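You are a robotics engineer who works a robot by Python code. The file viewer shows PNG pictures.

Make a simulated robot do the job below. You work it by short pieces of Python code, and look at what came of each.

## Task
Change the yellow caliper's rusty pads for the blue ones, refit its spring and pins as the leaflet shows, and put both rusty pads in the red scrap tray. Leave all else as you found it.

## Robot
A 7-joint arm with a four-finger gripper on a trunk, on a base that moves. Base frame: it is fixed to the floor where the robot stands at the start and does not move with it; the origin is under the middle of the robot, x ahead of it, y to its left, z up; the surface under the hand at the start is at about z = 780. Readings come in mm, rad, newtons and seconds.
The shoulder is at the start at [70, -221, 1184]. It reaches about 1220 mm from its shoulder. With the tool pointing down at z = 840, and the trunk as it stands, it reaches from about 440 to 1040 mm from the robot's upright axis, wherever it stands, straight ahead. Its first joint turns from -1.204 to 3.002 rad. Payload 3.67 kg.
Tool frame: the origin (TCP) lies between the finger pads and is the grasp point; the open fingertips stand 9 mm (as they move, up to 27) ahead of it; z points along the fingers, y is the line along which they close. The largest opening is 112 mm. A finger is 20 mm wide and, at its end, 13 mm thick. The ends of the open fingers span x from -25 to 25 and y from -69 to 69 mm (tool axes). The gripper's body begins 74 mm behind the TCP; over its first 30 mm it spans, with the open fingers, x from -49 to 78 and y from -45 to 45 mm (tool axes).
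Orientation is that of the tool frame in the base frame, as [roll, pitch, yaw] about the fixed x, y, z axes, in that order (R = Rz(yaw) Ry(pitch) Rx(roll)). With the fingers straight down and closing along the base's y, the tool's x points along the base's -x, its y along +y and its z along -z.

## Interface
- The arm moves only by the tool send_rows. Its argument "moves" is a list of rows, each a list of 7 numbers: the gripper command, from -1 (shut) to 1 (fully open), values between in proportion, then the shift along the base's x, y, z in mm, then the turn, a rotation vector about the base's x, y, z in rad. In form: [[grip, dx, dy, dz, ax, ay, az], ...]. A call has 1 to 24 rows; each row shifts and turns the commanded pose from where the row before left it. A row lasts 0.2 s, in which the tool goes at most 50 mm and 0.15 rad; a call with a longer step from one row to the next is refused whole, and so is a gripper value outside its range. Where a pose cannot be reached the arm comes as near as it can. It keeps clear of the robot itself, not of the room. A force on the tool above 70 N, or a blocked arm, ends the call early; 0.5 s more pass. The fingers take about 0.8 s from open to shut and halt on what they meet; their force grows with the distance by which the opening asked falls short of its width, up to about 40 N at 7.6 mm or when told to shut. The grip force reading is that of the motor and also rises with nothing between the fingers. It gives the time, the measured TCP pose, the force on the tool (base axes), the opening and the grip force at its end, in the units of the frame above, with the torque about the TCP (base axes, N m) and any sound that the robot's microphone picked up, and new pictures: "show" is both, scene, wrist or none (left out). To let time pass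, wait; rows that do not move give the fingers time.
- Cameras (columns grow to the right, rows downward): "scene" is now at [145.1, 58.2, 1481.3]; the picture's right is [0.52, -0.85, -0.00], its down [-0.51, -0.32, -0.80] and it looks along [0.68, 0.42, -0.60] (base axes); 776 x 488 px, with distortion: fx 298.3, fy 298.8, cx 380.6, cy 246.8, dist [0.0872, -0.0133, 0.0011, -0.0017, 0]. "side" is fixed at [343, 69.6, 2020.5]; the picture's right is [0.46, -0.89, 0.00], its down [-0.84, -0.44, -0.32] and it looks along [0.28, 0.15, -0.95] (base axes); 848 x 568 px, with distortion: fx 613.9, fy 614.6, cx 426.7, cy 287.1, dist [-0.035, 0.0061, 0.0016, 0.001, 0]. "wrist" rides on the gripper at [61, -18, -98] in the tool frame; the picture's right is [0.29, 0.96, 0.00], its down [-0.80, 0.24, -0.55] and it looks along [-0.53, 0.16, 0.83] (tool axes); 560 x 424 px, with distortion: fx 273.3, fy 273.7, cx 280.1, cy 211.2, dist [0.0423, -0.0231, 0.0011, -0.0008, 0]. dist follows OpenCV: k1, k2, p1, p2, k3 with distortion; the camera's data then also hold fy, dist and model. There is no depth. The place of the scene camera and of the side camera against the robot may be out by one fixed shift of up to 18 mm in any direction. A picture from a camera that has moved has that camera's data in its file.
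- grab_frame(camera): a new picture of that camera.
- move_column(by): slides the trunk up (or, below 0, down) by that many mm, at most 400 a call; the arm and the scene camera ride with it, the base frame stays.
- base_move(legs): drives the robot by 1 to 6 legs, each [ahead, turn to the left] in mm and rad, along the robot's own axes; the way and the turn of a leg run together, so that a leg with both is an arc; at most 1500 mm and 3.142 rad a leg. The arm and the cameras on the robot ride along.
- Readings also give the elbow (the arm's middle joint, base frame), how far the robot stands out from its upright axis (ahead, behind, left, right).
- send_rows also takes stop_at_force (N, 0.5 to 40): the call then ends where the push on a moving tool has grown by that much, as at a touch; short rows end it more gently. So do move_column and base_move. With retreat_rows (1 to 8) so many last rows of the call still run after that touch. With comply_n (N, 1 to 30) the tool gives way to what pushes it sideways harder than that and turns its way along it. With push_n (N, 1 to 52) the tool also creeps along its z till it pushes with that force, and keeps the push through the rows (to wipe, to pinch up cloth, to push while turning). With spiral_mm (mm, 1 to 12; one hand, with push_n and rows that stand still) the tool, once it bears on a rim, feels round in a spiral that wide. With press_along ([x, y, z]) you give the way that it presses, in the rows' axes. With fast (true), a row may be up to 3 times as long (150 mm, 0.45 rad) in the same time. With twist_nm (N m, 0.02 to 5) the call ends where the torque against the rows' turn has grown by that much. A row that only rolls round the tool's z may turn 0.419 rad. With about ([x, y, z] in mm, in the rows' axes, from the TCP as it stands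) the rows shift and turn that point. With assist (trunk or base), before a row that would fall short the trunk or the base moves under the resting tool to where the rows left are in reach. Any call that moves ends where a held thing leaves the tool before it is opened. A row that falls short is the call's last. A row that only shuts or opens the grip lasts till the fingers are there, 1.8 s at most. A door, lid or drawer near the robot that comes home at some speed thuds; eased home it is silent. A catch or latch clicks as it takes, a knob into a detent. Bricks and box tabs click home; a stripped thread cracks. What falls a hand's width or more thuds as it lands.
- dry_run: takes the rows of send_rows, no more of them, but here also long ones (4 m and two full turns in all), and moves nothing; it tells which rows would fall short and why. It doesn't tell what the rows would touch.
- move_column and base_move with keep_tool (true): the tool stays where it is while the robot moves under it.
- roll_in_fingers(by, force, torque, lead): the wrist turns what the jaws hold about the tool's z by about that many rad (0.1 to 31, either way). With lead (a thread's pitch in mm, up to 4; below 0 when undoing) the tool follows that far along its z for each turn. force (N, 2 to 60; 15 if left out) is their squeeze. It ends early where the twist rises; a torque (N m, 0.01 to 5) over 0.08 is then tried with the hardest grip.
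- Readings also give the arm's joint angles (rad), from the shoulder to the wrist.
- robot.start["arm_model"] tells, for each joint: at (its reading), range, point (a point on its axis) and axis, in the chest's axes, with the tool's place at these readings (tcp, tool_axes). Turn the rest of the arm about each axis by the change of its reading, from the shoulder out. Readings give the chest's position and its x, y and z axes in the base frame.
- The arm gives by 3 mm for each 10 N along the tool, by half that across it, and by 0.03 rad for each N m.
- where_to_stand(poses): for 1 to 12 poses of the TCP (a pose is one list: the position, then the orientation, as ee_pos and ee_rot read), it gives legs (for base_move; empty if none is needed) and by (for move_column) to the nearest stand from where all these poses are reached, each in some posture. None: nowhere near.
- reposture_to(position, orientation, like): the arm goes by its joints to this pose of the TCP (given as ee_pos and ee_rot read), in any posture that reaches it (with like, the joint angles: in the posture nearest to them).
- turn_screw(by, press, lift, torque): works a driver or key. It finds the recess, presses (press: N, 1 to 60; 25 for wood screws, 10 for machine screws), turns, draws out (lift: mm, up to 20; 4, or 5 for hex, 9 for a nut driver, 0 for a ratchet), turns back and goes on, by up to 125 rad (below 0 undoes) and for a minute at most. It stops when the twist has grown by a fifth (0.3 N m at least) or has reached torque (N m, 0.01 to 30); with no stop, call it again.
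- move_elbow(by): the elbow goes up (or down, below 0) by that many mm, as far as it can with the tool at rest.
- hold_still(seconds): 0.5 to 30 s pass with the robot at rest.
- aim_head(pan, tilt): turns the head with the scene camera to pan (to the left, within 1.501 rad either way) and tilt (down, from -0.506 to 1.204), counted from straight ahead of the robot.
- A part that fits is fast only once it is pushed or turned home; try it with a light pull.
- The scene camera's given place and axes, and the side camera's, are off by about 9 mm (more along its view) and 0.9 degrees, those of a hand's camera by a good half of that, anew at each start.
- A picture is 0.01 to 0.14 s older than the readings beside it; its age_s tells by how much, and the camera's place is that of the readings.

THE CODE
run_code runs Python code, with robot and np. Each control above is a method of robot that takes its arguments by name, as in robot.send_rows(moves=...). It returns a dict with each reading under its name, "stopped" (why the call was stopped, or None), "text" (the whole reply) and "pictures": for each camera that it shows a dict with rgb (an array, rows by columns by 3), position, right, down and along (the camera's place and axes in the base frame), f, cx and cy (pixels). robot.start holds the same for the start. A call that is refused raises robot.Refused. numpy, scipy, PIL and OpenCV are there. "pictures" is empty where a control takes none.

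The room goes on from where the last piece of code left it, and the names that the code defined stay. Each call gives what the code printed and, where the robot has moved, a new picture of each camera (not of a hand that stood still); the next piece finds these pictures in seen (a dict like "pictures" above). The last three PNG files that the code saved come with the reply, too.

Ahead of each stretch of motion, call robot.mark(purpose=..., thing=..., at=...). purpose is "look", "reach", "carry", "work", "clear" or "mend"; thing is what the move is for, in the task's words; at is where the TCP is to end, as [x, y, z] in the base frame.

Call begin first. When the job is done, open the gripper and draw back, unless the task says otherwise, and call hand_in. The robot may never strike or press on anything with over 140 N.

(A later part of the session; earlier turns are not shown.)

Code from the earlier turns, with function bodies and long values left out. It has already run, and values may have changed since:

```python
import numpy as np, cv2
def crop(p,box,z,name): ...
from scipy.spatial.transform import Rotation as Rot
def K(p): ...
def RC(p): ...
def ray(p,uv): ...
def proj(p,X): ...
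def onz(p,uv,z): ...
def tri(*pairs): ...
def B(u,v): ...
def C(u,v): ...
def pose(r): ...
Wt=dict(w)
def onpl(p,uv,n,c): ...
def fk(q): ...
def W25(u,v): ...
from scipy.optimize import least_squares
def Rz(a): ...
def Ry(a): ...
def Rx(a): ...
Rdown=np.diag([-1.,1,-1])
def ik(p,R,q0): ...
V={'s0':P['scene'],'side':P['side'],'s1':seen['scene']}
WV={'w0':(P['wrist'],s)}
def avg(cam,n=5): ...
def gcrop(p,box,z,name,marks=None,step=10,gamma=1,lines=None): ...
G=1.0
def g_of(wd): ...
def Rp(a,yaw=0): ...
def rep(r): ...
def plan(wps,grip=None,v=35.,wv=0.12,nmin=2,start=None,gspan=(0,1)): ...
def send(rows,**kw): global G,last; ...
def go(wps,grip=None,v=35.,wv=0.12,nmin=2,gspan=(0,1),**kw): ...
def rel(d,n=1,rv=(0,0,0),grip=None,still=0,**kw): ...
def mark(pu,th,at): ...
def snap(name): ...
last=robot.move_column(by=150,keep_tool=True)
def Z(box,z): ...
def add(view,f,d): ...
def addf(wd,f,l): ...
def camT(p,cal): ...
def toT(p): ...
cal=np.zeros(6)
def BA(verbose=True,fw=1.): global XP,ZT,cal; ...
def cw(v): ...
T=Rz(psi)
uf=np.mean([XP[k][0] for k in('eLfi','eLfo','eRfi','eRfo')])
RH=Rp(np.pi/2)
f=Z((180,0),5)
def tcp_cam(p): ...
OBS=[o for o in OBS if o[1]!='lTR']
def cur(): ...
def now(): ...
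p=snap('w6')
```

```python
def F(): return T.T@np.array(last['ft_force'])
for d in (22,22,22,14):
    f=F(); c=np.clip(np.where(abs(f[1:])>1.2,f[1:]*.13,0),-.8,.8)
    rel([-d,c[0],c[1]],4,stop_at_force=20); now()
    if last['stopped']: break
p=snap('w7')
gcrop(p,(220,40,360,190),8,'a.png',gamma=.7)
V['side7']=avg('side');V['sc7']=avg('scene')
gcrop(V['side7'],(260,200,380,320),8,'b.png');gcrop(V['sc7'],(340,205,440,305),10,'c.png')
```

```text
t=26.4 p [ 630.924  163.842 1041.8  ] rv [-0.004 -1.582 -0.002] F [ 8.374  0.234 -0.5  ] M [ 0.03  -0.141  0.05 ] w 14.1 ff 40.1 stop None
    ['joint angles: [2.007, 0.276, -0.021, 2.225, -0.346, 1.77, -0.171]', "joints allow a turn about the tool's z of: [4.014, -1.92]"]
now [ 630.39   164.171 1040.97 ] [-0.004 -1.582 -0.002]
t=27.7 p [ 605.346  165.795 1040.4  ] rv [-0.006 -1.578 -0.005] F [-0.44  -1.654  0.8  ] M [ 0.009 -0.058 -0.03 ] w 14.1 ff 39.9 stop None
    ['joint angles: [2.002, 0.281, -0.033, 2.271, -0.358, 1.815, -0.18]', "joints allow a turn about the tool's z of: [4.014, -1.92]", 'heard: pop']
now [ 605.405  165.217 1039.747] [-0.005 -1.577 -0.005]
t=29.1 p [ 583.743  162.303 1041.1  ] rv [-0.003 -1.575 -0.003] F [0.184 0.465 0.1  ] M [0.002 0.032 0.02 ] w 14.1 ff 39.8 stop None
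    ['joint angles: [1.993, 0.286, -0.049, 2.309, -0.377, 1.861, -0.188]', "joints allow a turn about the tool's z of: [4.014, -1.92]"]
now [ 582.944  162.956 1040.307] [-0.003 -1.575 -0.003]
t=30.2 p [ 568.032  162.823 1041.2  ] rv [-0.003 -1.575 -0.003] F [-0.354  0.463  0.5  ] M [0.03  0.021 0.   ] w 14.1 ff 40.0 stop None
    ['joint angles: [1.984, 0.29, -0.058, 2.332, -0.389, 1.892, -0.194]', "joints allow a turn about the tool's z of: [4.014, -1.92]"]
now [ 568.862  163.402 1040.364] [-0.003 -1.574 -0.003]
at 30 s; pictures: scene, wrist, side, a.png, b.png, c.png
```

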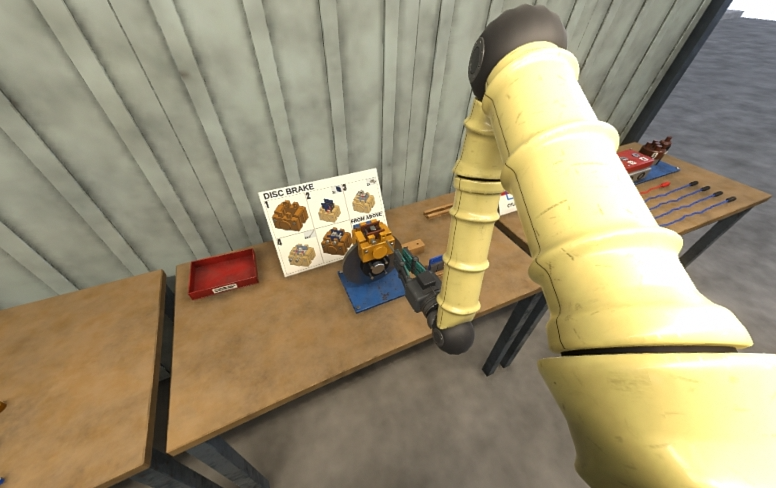

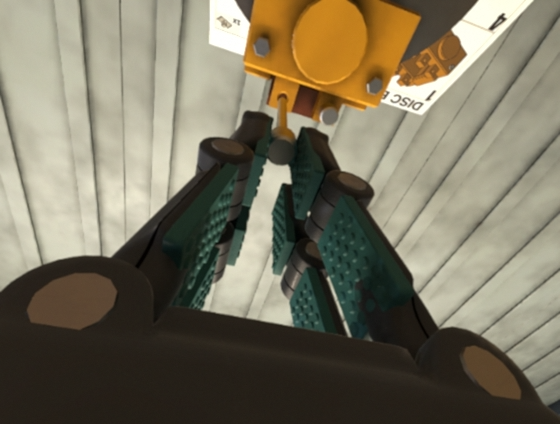

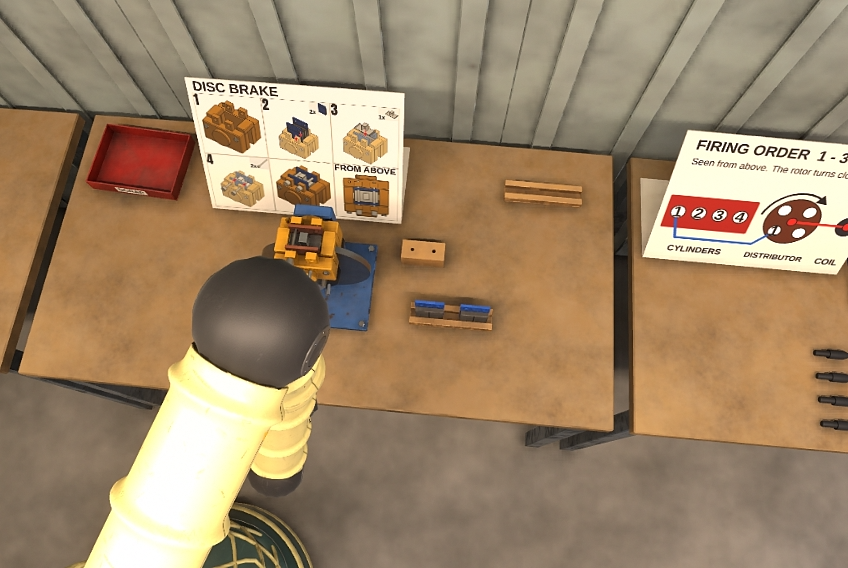

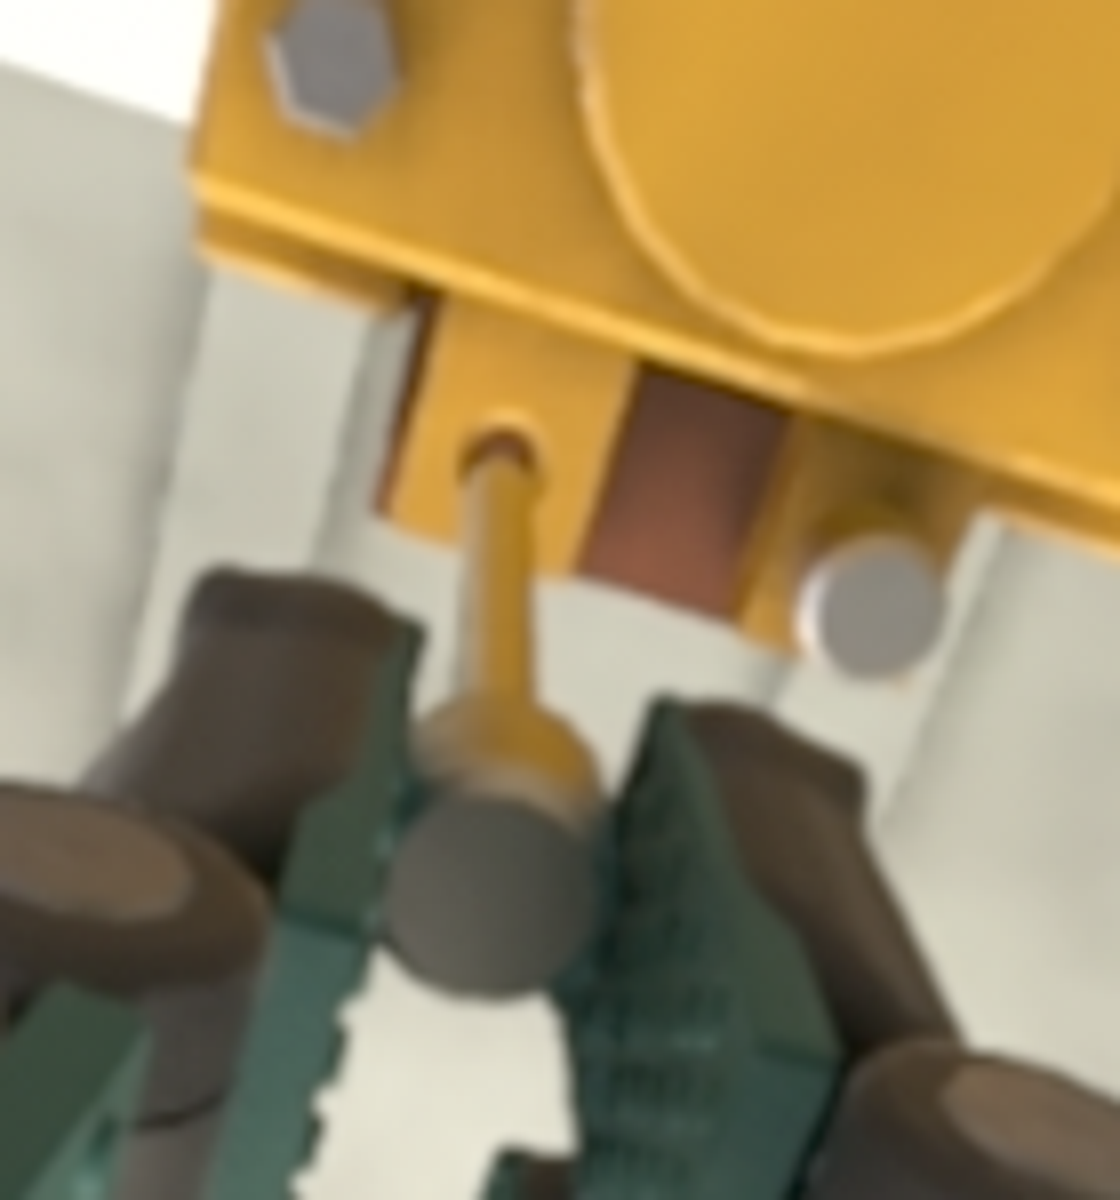

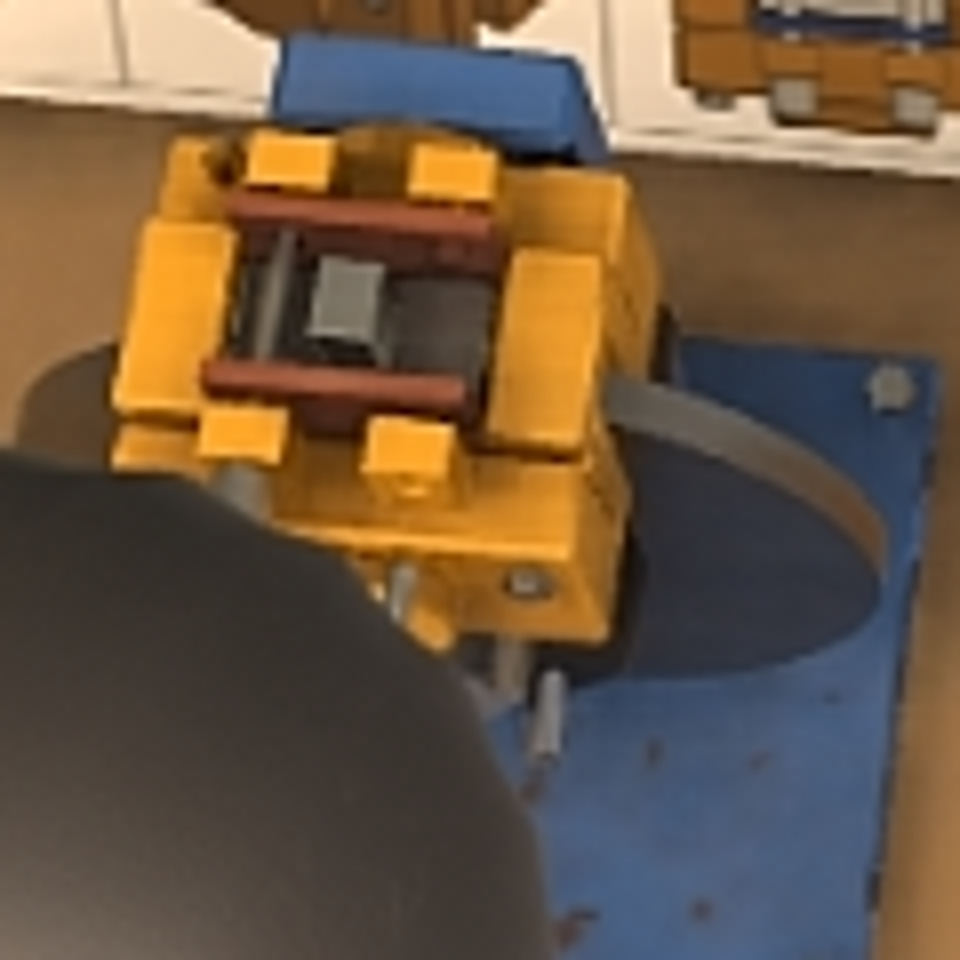

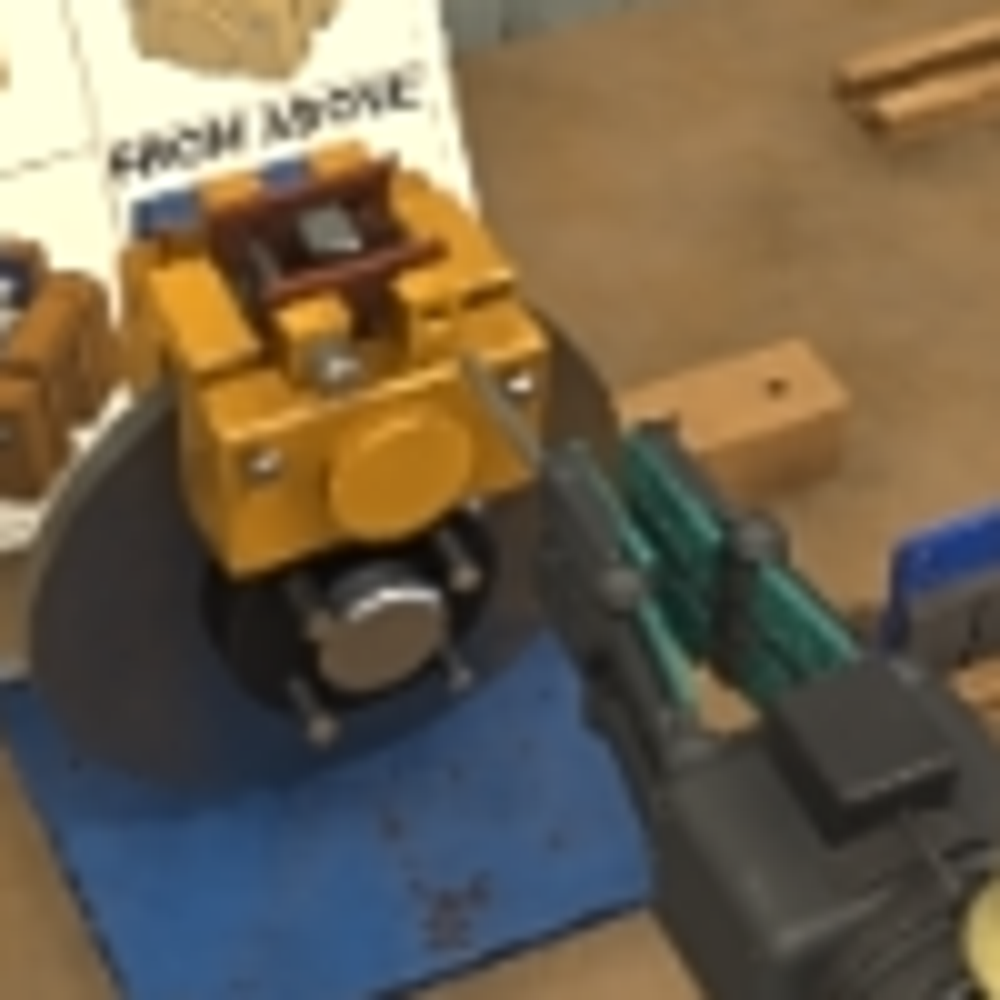

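```python
f=Z((220,40),8)
WT=camT(Wt,cal)
print('head',onz(WT,f(490,897),14),'tip',onz(WT,f(497,492),102))
def refine(p,obs,sp=.7,sr=.002,spx=.4):
    p0=toT(camT(p,cal));X=np.array([XP[k] if isinstance(k,str) else k for k,_ in obs]);U=np.array([u for _,u in obs])
    rs=least_squares(lambda c:np.r_[(proj(camT(p0,c),X)-U).ravel()/spx,c[:3]/sp,c[3:]/sr],np.zeros(6),x_scale=[1,1,1,.003,.003,.003])
    q=camT(p0,rs.x);R=RC(q).T@RC(WT);t=q['position']-R@WT['position']
    print('refine',rs.x,'res',(rs.fun[:-6]*spx).round(1),'tcp',t); return q,t,R
q,_,_=refine(p,[('cbR',f(337,63)),('pinL',f(876,612)),('eRfo',f(388,520)),('eLfi',f(738,634))])
print('hole',onpl(q,f(500,465),[1,0,0],uf))
tipT=onz(WT,f(497,492),102)
hR=XP['hR'].copy();hL=XP['hL'].copy()
tgt=hR+[0,0,16]-Rp(0)@tipT; print(tgt)
mark('carry','right pin',tgt-[0,0,45])
go([([592,60,1036],Rp(1.1)),([705,-20,1000],Rp(.5)),(tgt,Rp(0))]);now()
p=snap('w8')
gcrop(p,(220,40,400,190),7,'a.png',gamma=.8,marks=proj(cw('w8'),[XP[k] for k in XP if k[:2] in('hR','hL','bl')]))
```

```text
head [15.179 -0.159 14.   ] tip [ 16.927   0.222 102.   ]
refine [-0.855  0.78  -0.693  0.002  0.001  0.001] res [-0.2 -1.  -0.1 -0.5  0.2  1.2  0.   0.7] tcp [ 568.565  163.144 1040.228]
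hole [ 692.644  163.758 1026.066]
[827.703 -40.848 937.184]
t=33.8 p [828.256 -40.772 937.3  ] rv [ 0.002 -0.004 -0.001] F [-0.686 -0.374  0.3  ] M [ 0.009 -0.004  0.04 ] w 14.1 ff 40.5 stop None
    ['joint angles: [1.855, 0.545, 0.419, 1.08, -0.717, -0.915, -0.005]', "joints allow a turn about the tool's z of: [3.665, -3.142]"]
now [828.028 -40.708 937.176] [ 0.002 -0.004 -0.001]
at 34 s; pictures: scene, wrist, side, a.png
```

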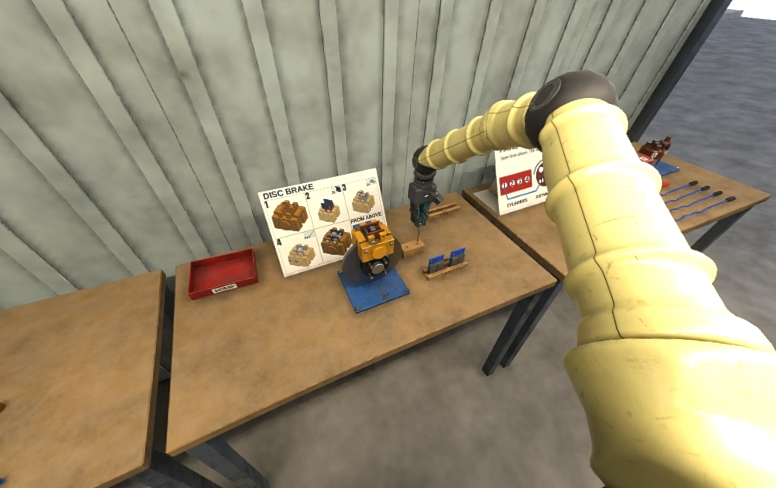

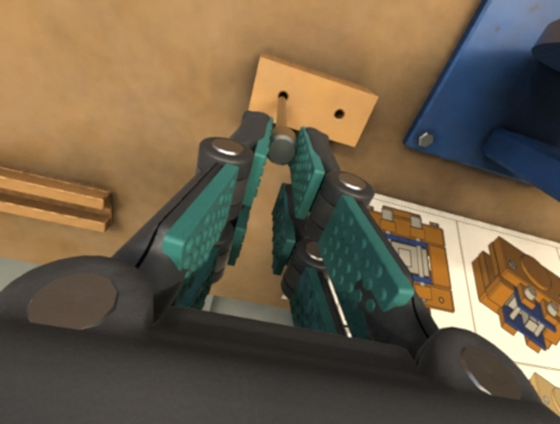

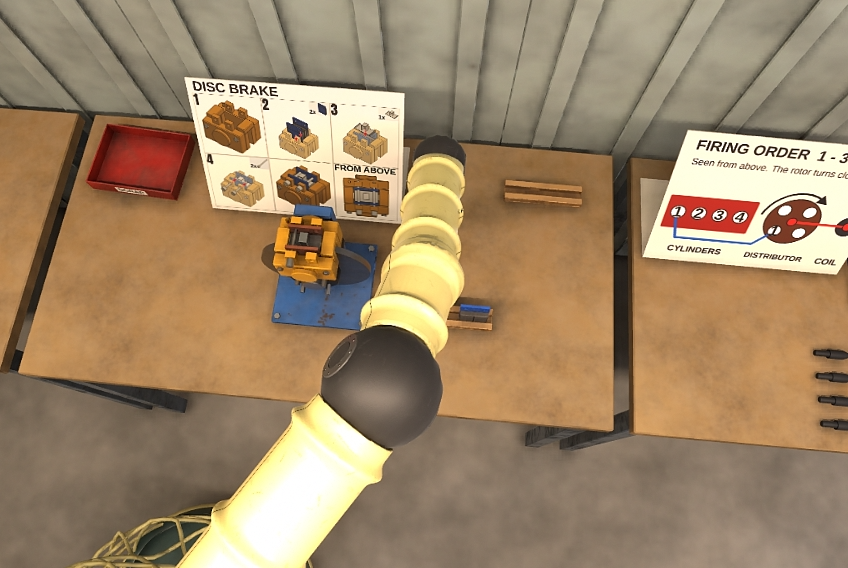

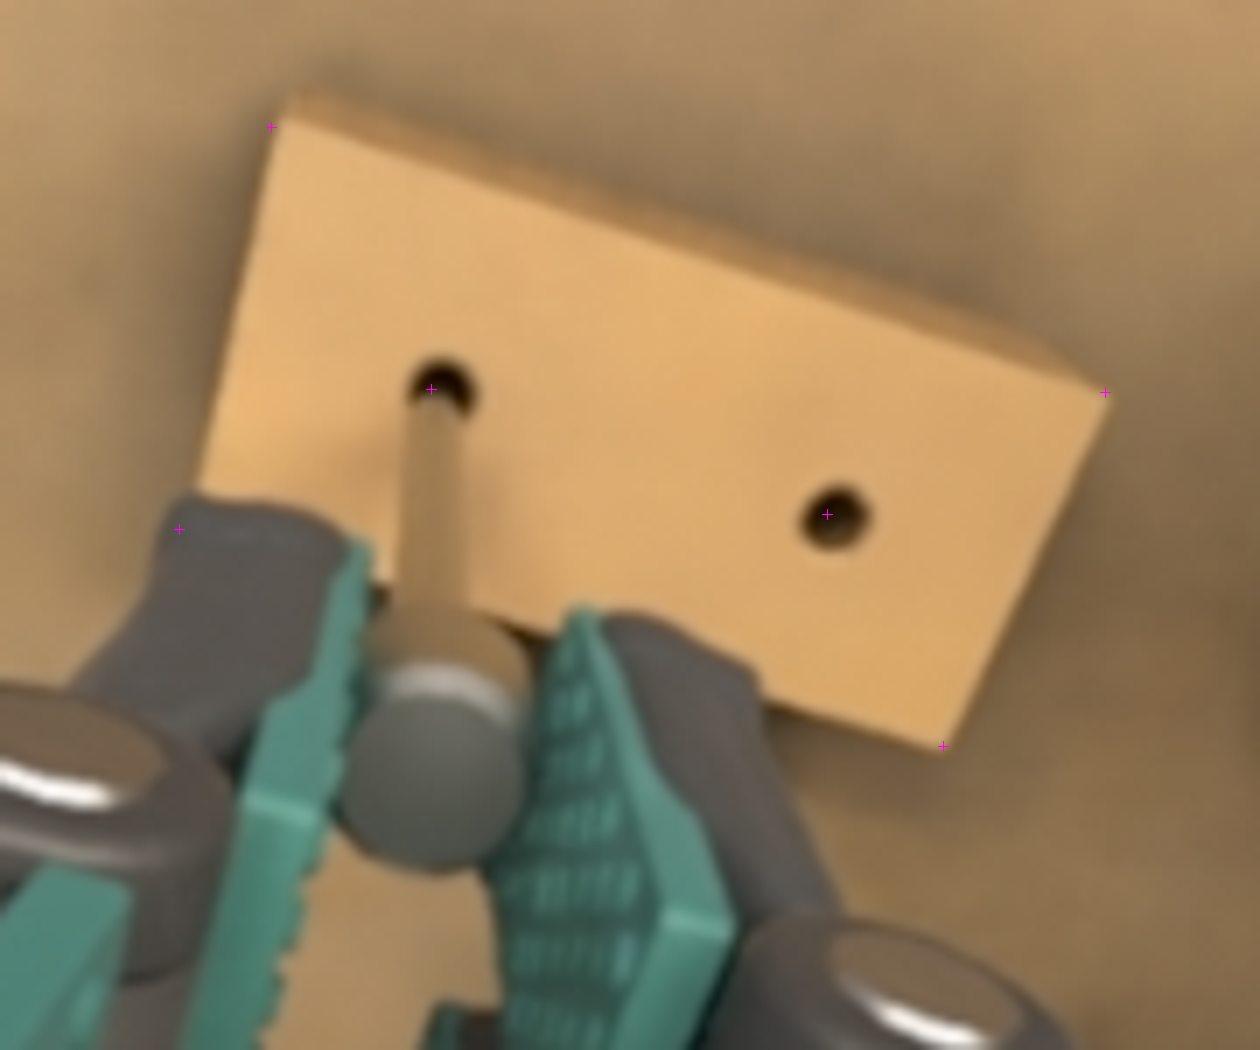

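```python
def circ(c,r,ax,n=32):
    ax=np.array(ax,float);ax/=np.linalg.norm(ax);a=np.cross(ax,[0,1,0.01]);a/=np.linalg.norm(a);b=np.cross(ax,a)
    t=np.linspace(0,2*np.pi,n+1)[:,None];return np.array(c)+r*(np.cos(t)*a+np.sin(t)*b)
f=Z((220,40),7)
add('w8',f,dict(hR=(442,390),hL=(835,518),blFR=(278,120),blFL=(1113,398),blBL=(945,757)))
q=cw('w8');print(onz(q,f(442,390),819.3),onz(q,f(835,518),819.3),onz(q,f(278,120),819.3),onz(q,f(1113,398),819.3))
L=[proj(WT,circ([15.18,-.16,14],5.5,[0,0,1])),proj(WT,circ([15.5,-.1,27],6,[0,0,1])),proj(WT,circ([16.9,.2,104],3,[0,0,1]))]
gcrop(p,(255,80,310,170),13,'a.png',lines=L)
gcrop(p,(265,83,300,118),30,'b.png')
gcrop(WV['w7'][0],(265,83,300,118),30,'c.png')
```

```text
[810.474 -39.551 819.3  ] [810.824   5.445 819.3  ] [791.557 -62.014 819.3  ] [791.373  28.605 819.3  ]
at 34 s; pictures: a.png, b.png, c.png
```

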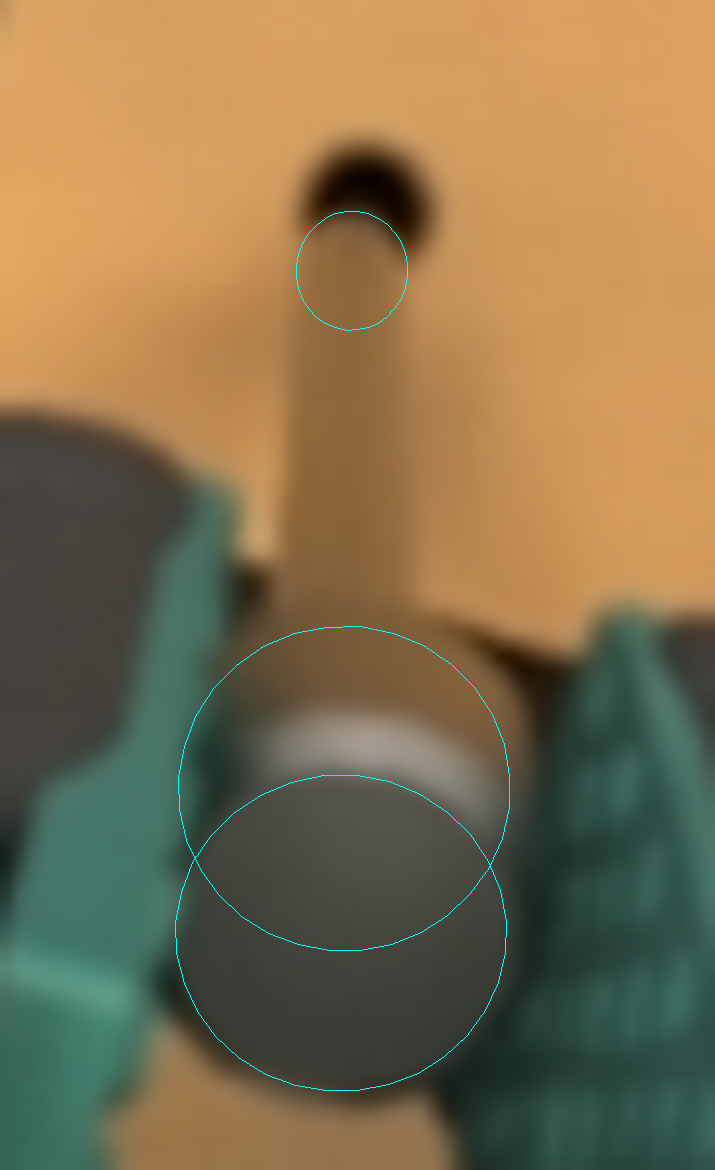

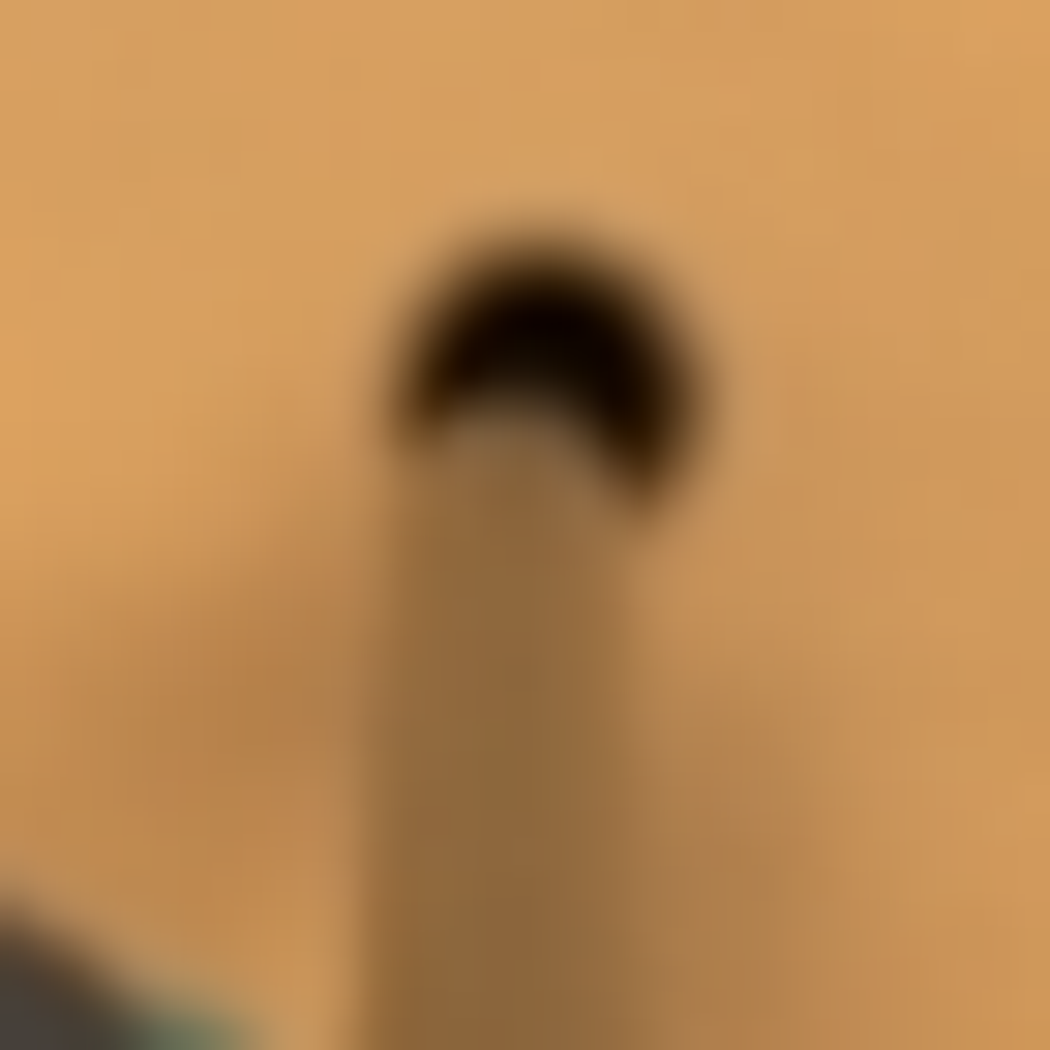

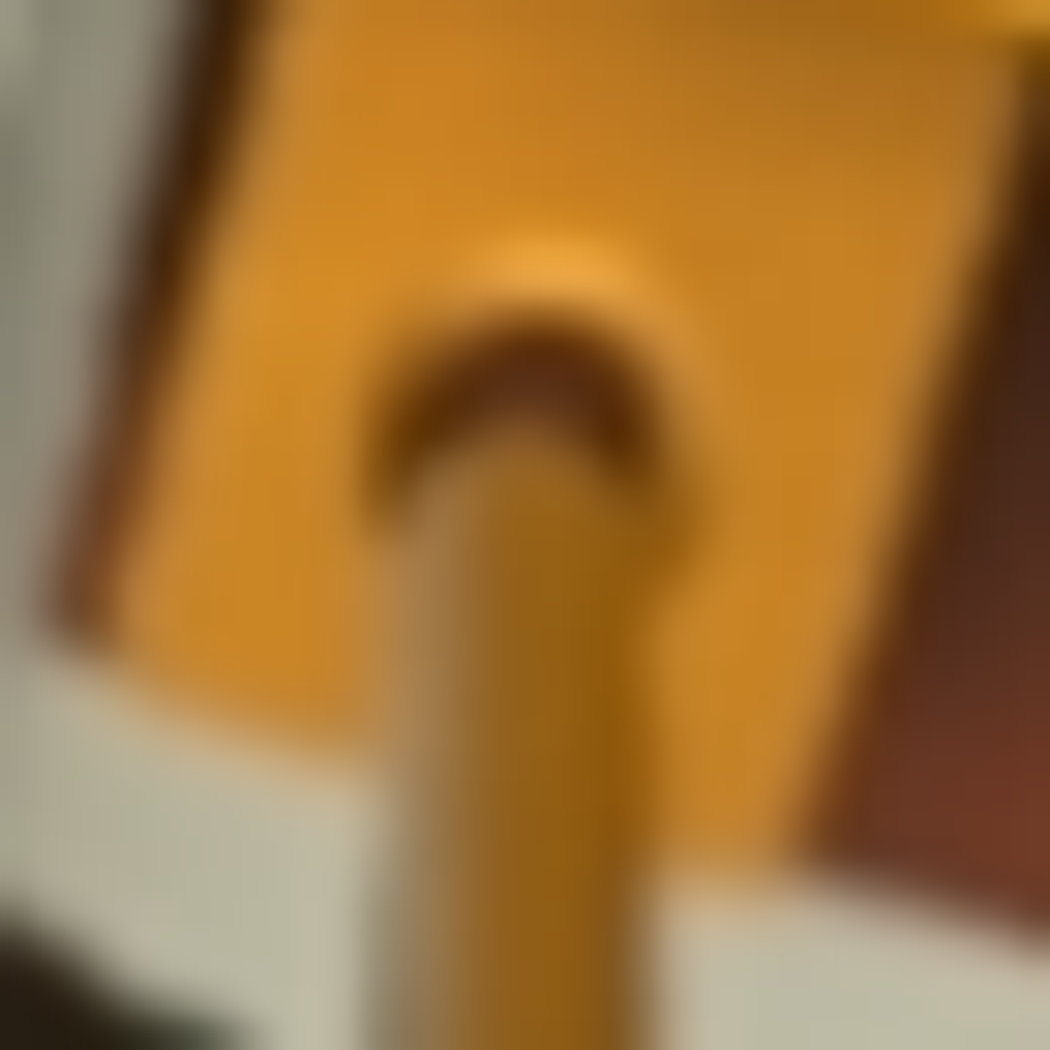

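```python
def mv_pt(ptT,d,rv=(0,0,0),n=2,**kw):
    t,R=cur(); r=R@np.array(ptT,float); Rr=Rot.from_rotvec(rv).as_matrix()
    return rel(np.array(d,float)+r-Rr@r,n,rv=rv,**kw)
tipT=np.array([17.0,.2,104])
mv_pt(tipT,[-.7,.65,-10.5],[-.004,-.015,0],n=3)
p=snap('w9');t,R=tcp_cam(p);print('tip',t+R@tipT)
gcrop(p,(220,40,400,190),7,'a.png',gamma=.8,marks=proj(cw('w9'),[[810.474,-39.551,819.3],[810.824,5.445,819.3]]))
gcrop(p,(265,83,300,118),30,'b.png')
```

```text
t=35.2 p [825.295 -38.201 927.1  ] rv [ 0.001 -0.012  0.001] F [ 0.389  0.168 -0.1  ] M [ 0.009 -0.004  0.01 ] w 14.1 ff 39.2 stop None
    ['joint angles: [1.85, 0.543, 0.412, 1.093, -0.721, -0.888, 0.003]', "joints allow a turn about the tool's z of: [3.84, -3.142]"]
tip [810.876 -38.296 822.252]
at 35 s; pictures: scene, wrist, side, a.png, b.png
```

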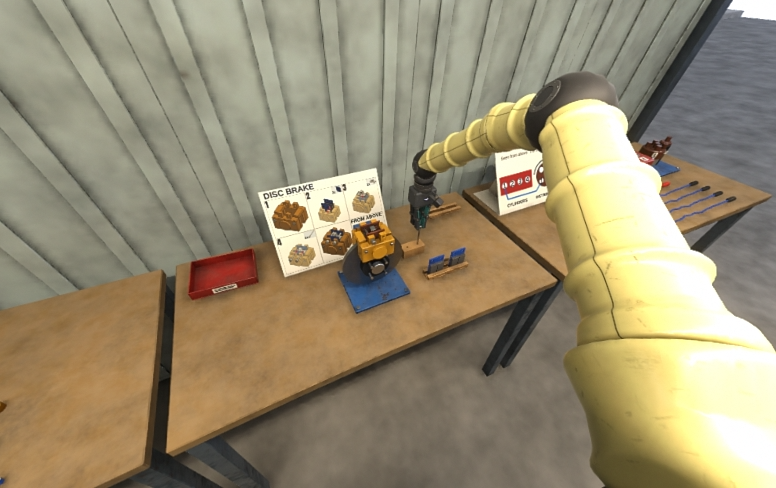

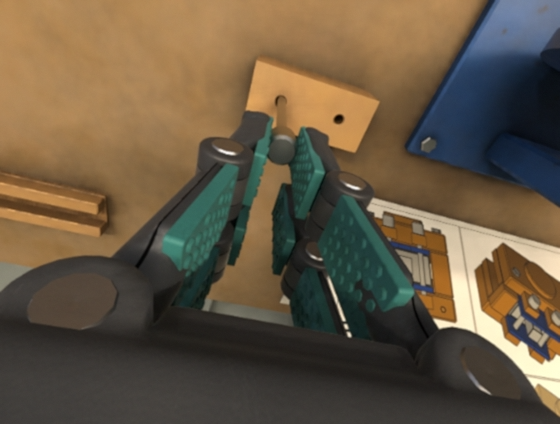

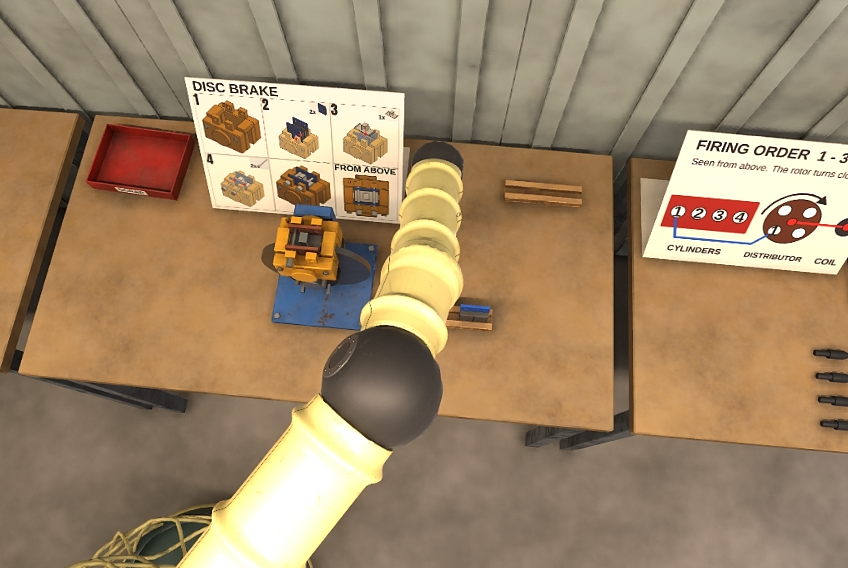

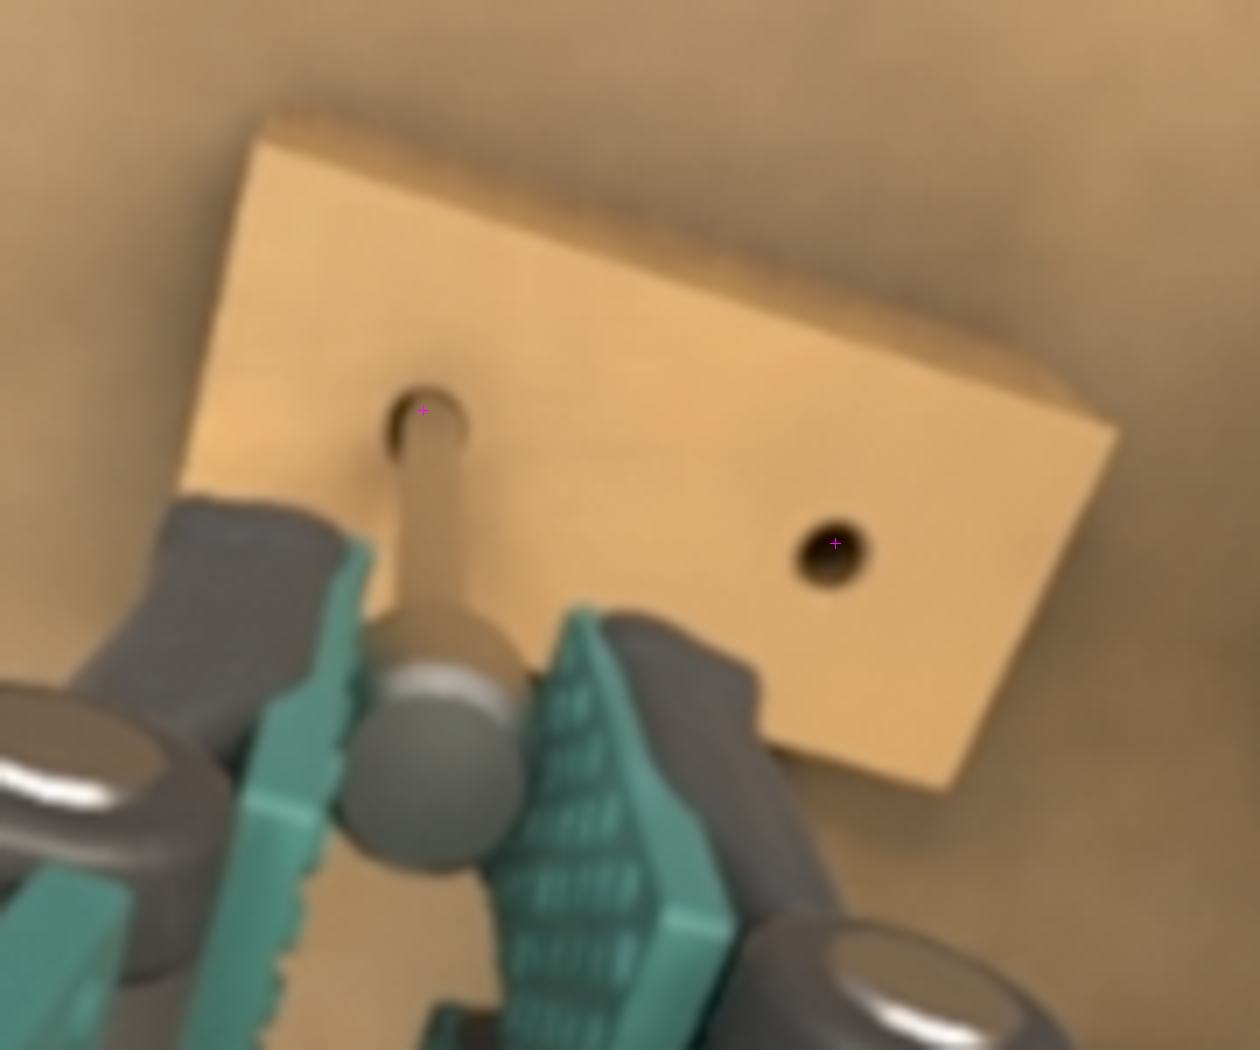

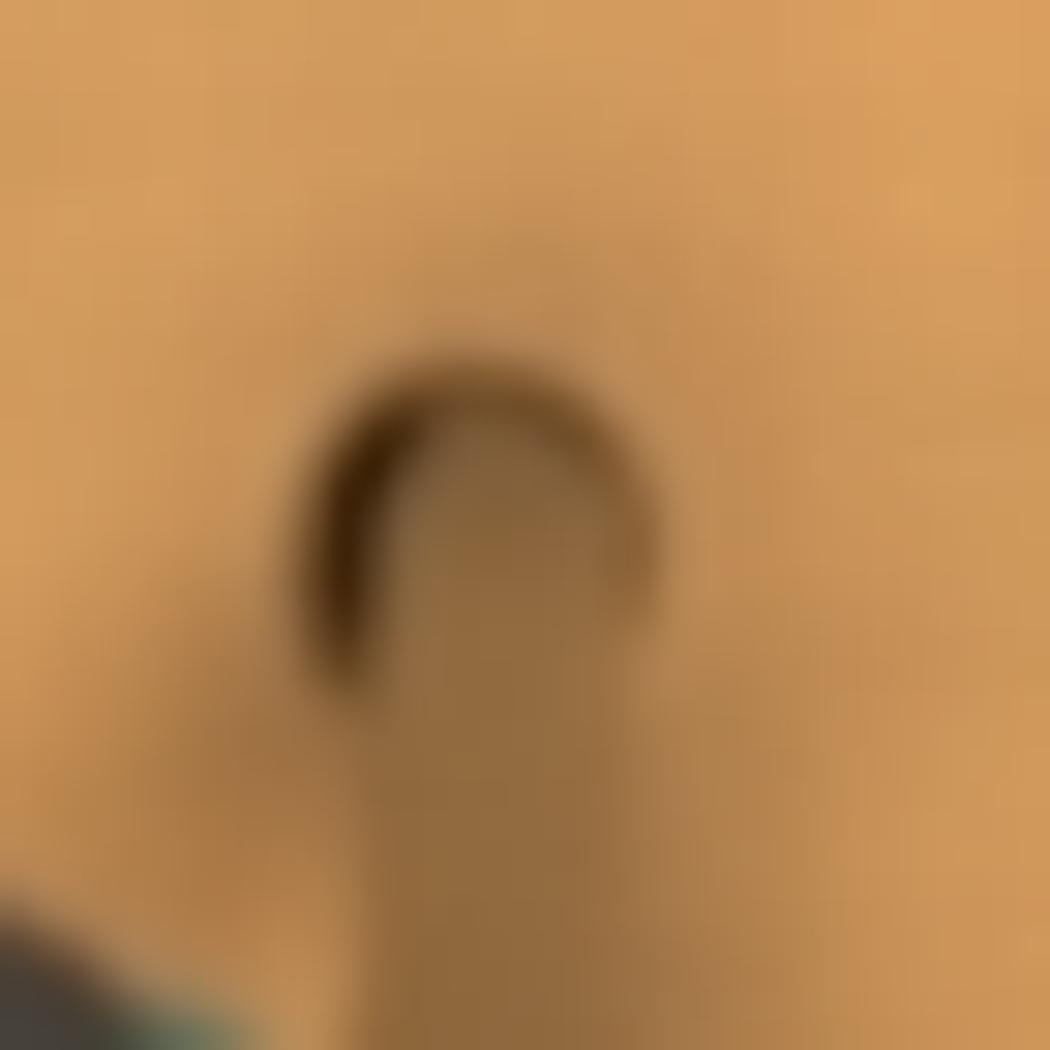

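```python
rows=[[G,*map(float,T@np.array([.8,-.55,-1])),0,0,0]]+[[G,0,0,-2.5,0,0,0]]*3+[[G,0,0,-5,0,0,0]]*4+[[G,0,0,-3,0,0,0]]*5
send(rows,stop_at_force=3);now()
p=snap('w10')
gcrop(p,(220,40,400,190),7,'a.png',gamma=.8)
```

```text
t=38.5 p [826.451 -39.627 887.8  ] rv [-0.002 -0.01   0.001] F [-0.002  0.539  0.7  ] M [-0.071  0.039  0.01 ] w 14.1 ff 39.6 stop stopped in row 13: the force on the tool changed by as much as was asked; the commanded pose now lies on the row's line, as far along as the tool got
    ['joint angles: [1.777, 0.534, 0.435, 1.042, -0.724, -0.866, -0.007]', "joints allow a turn about the tool's z of: [3.665, -3.142]", "stopped in row 13: the force on the tool changed by as much as was asked; the commanded pose now lies on the row's line, as far along as the tool got"]
now [827.018 -39.99  887.909] [-0.002 -0.011  0.   ]
at 38 s; pictures: scene, wrist, side, a.png
```

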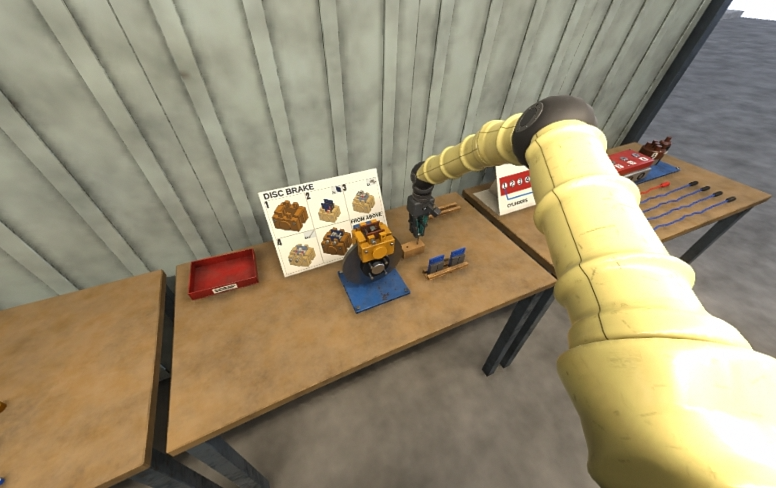

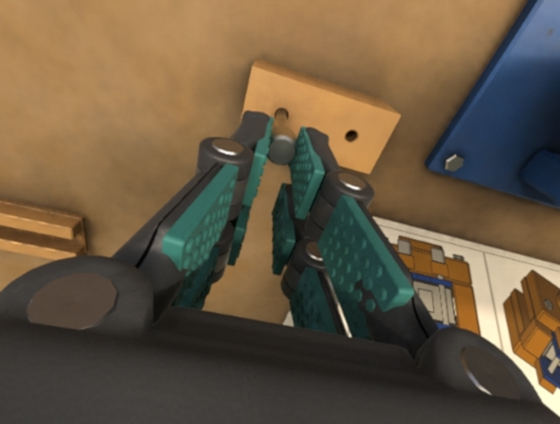

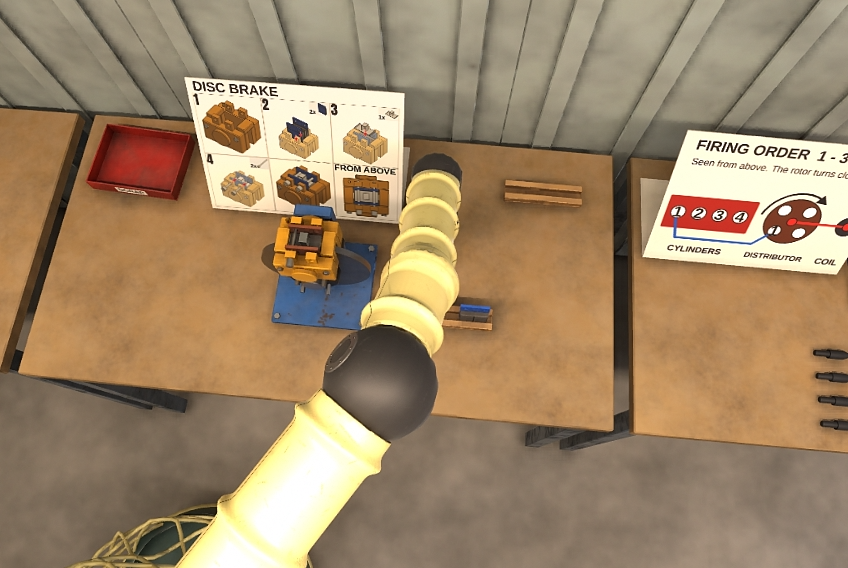

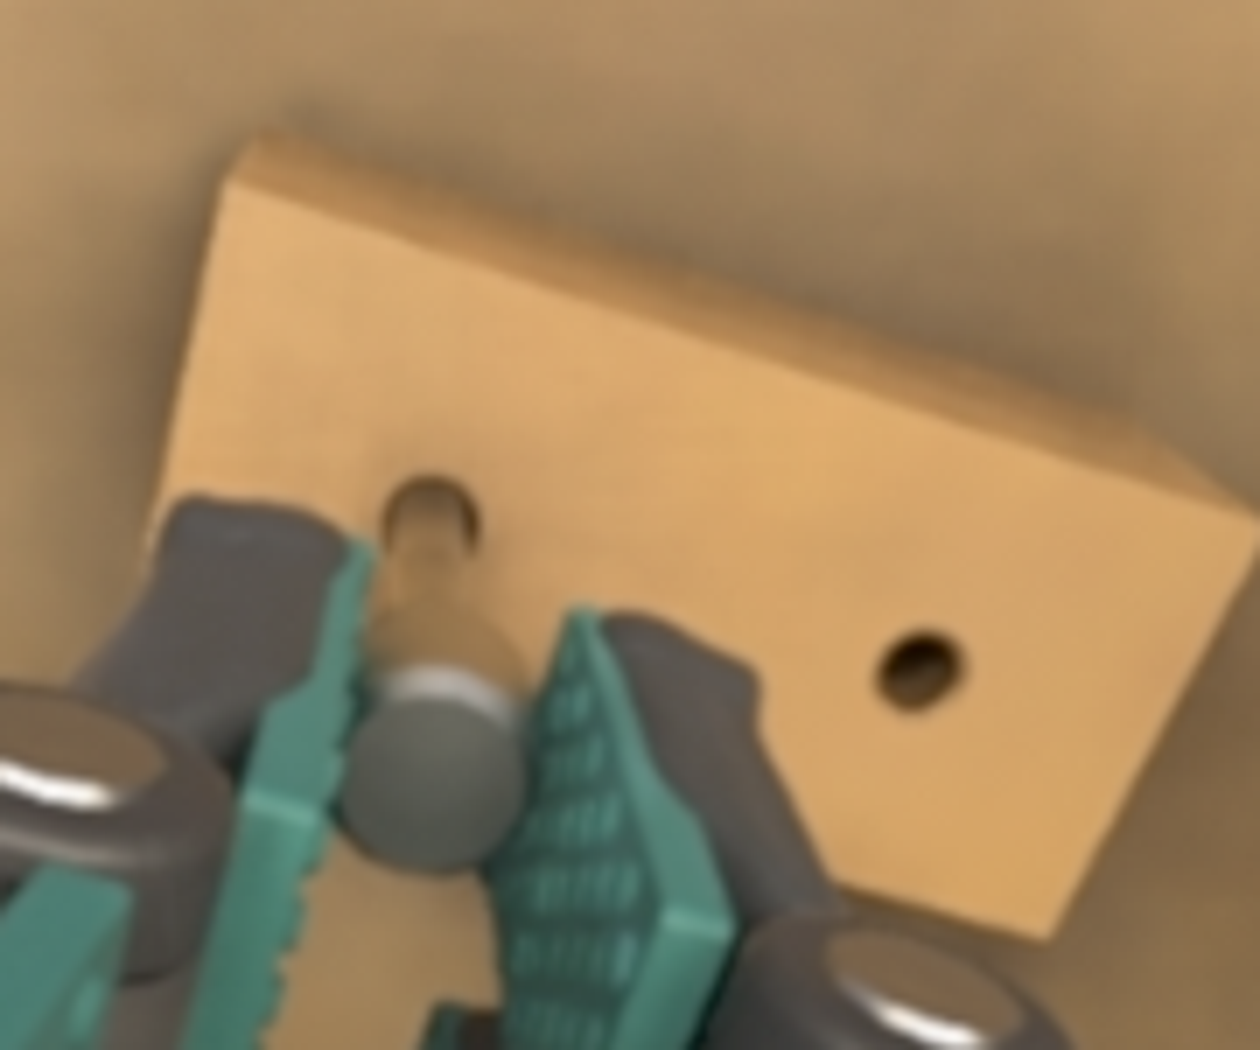

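```python
add('w10',Z((220,40),7),dict(hR=(432,521),hL=(919,671),blFR=(226,180),blBL=(1047,942)))
add('w9',Z((220,40),7),dict(hR=(427,425),hL=(832,554),blFR=(256,140),blFL=(1120,430),blBL=(947,793)))
parkR=cur()
mark('clear','right pin',parkR[0]+[0,0,25])
rel([0,0,0],grip=g_of(21))
mark('reach','left pin',[665,200,1041])
go([(parkR[0]+[0,0,26],None),([715,-5,985],Rp(.45)),([630,100,1030],Rp(1.1)),([644,200,1041],RH)]);now()
p=snap('w11')
gcrop(p,(150,0,400,200),5,'a.png',gamma=.7,marks=proj(cw('w11'),[XP[k] for k in ('cbR','cbL','pinL')]))
```

```text
t=39.6 p [827.061 -38.9   887.7  ] rv [-0.005 -0.019  0.001] F [ 0.444  0.577 -0.3  ] M [-0.021  0.03  -0.01 ] w 20.5 ff 0.1 stop None
    ['mean force: [0.17, -0.28, 0.19]', 'joint angles: [1.784, 0.536, 0.429, 1.056, -0.73, -0.852, 0.0]', "joints allow a turn about the tool's z of: [3.665, -3.142]"]
t=43.3 p [ 644.091  200.359 1041.1  ] rv [ 0.001 -1.57  -0.002] F [ 0.112 -0.26   0.5  ] M [-0.004  0.045  0.03 ] w 20.5 ff 0.0 stop None
    ['joint angles: [2.004, 0.11, -0.033, 2.217, -0.202, 1.778, -0.058]', "joints allow a turn about the tool's z of: [4.189, -1.396]"]
now [ 643.287  200.297 1040.217] [ 0.001 -1.571 -0.   ]
at 43 s; pictures: scene, wrist, side, a.png
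```

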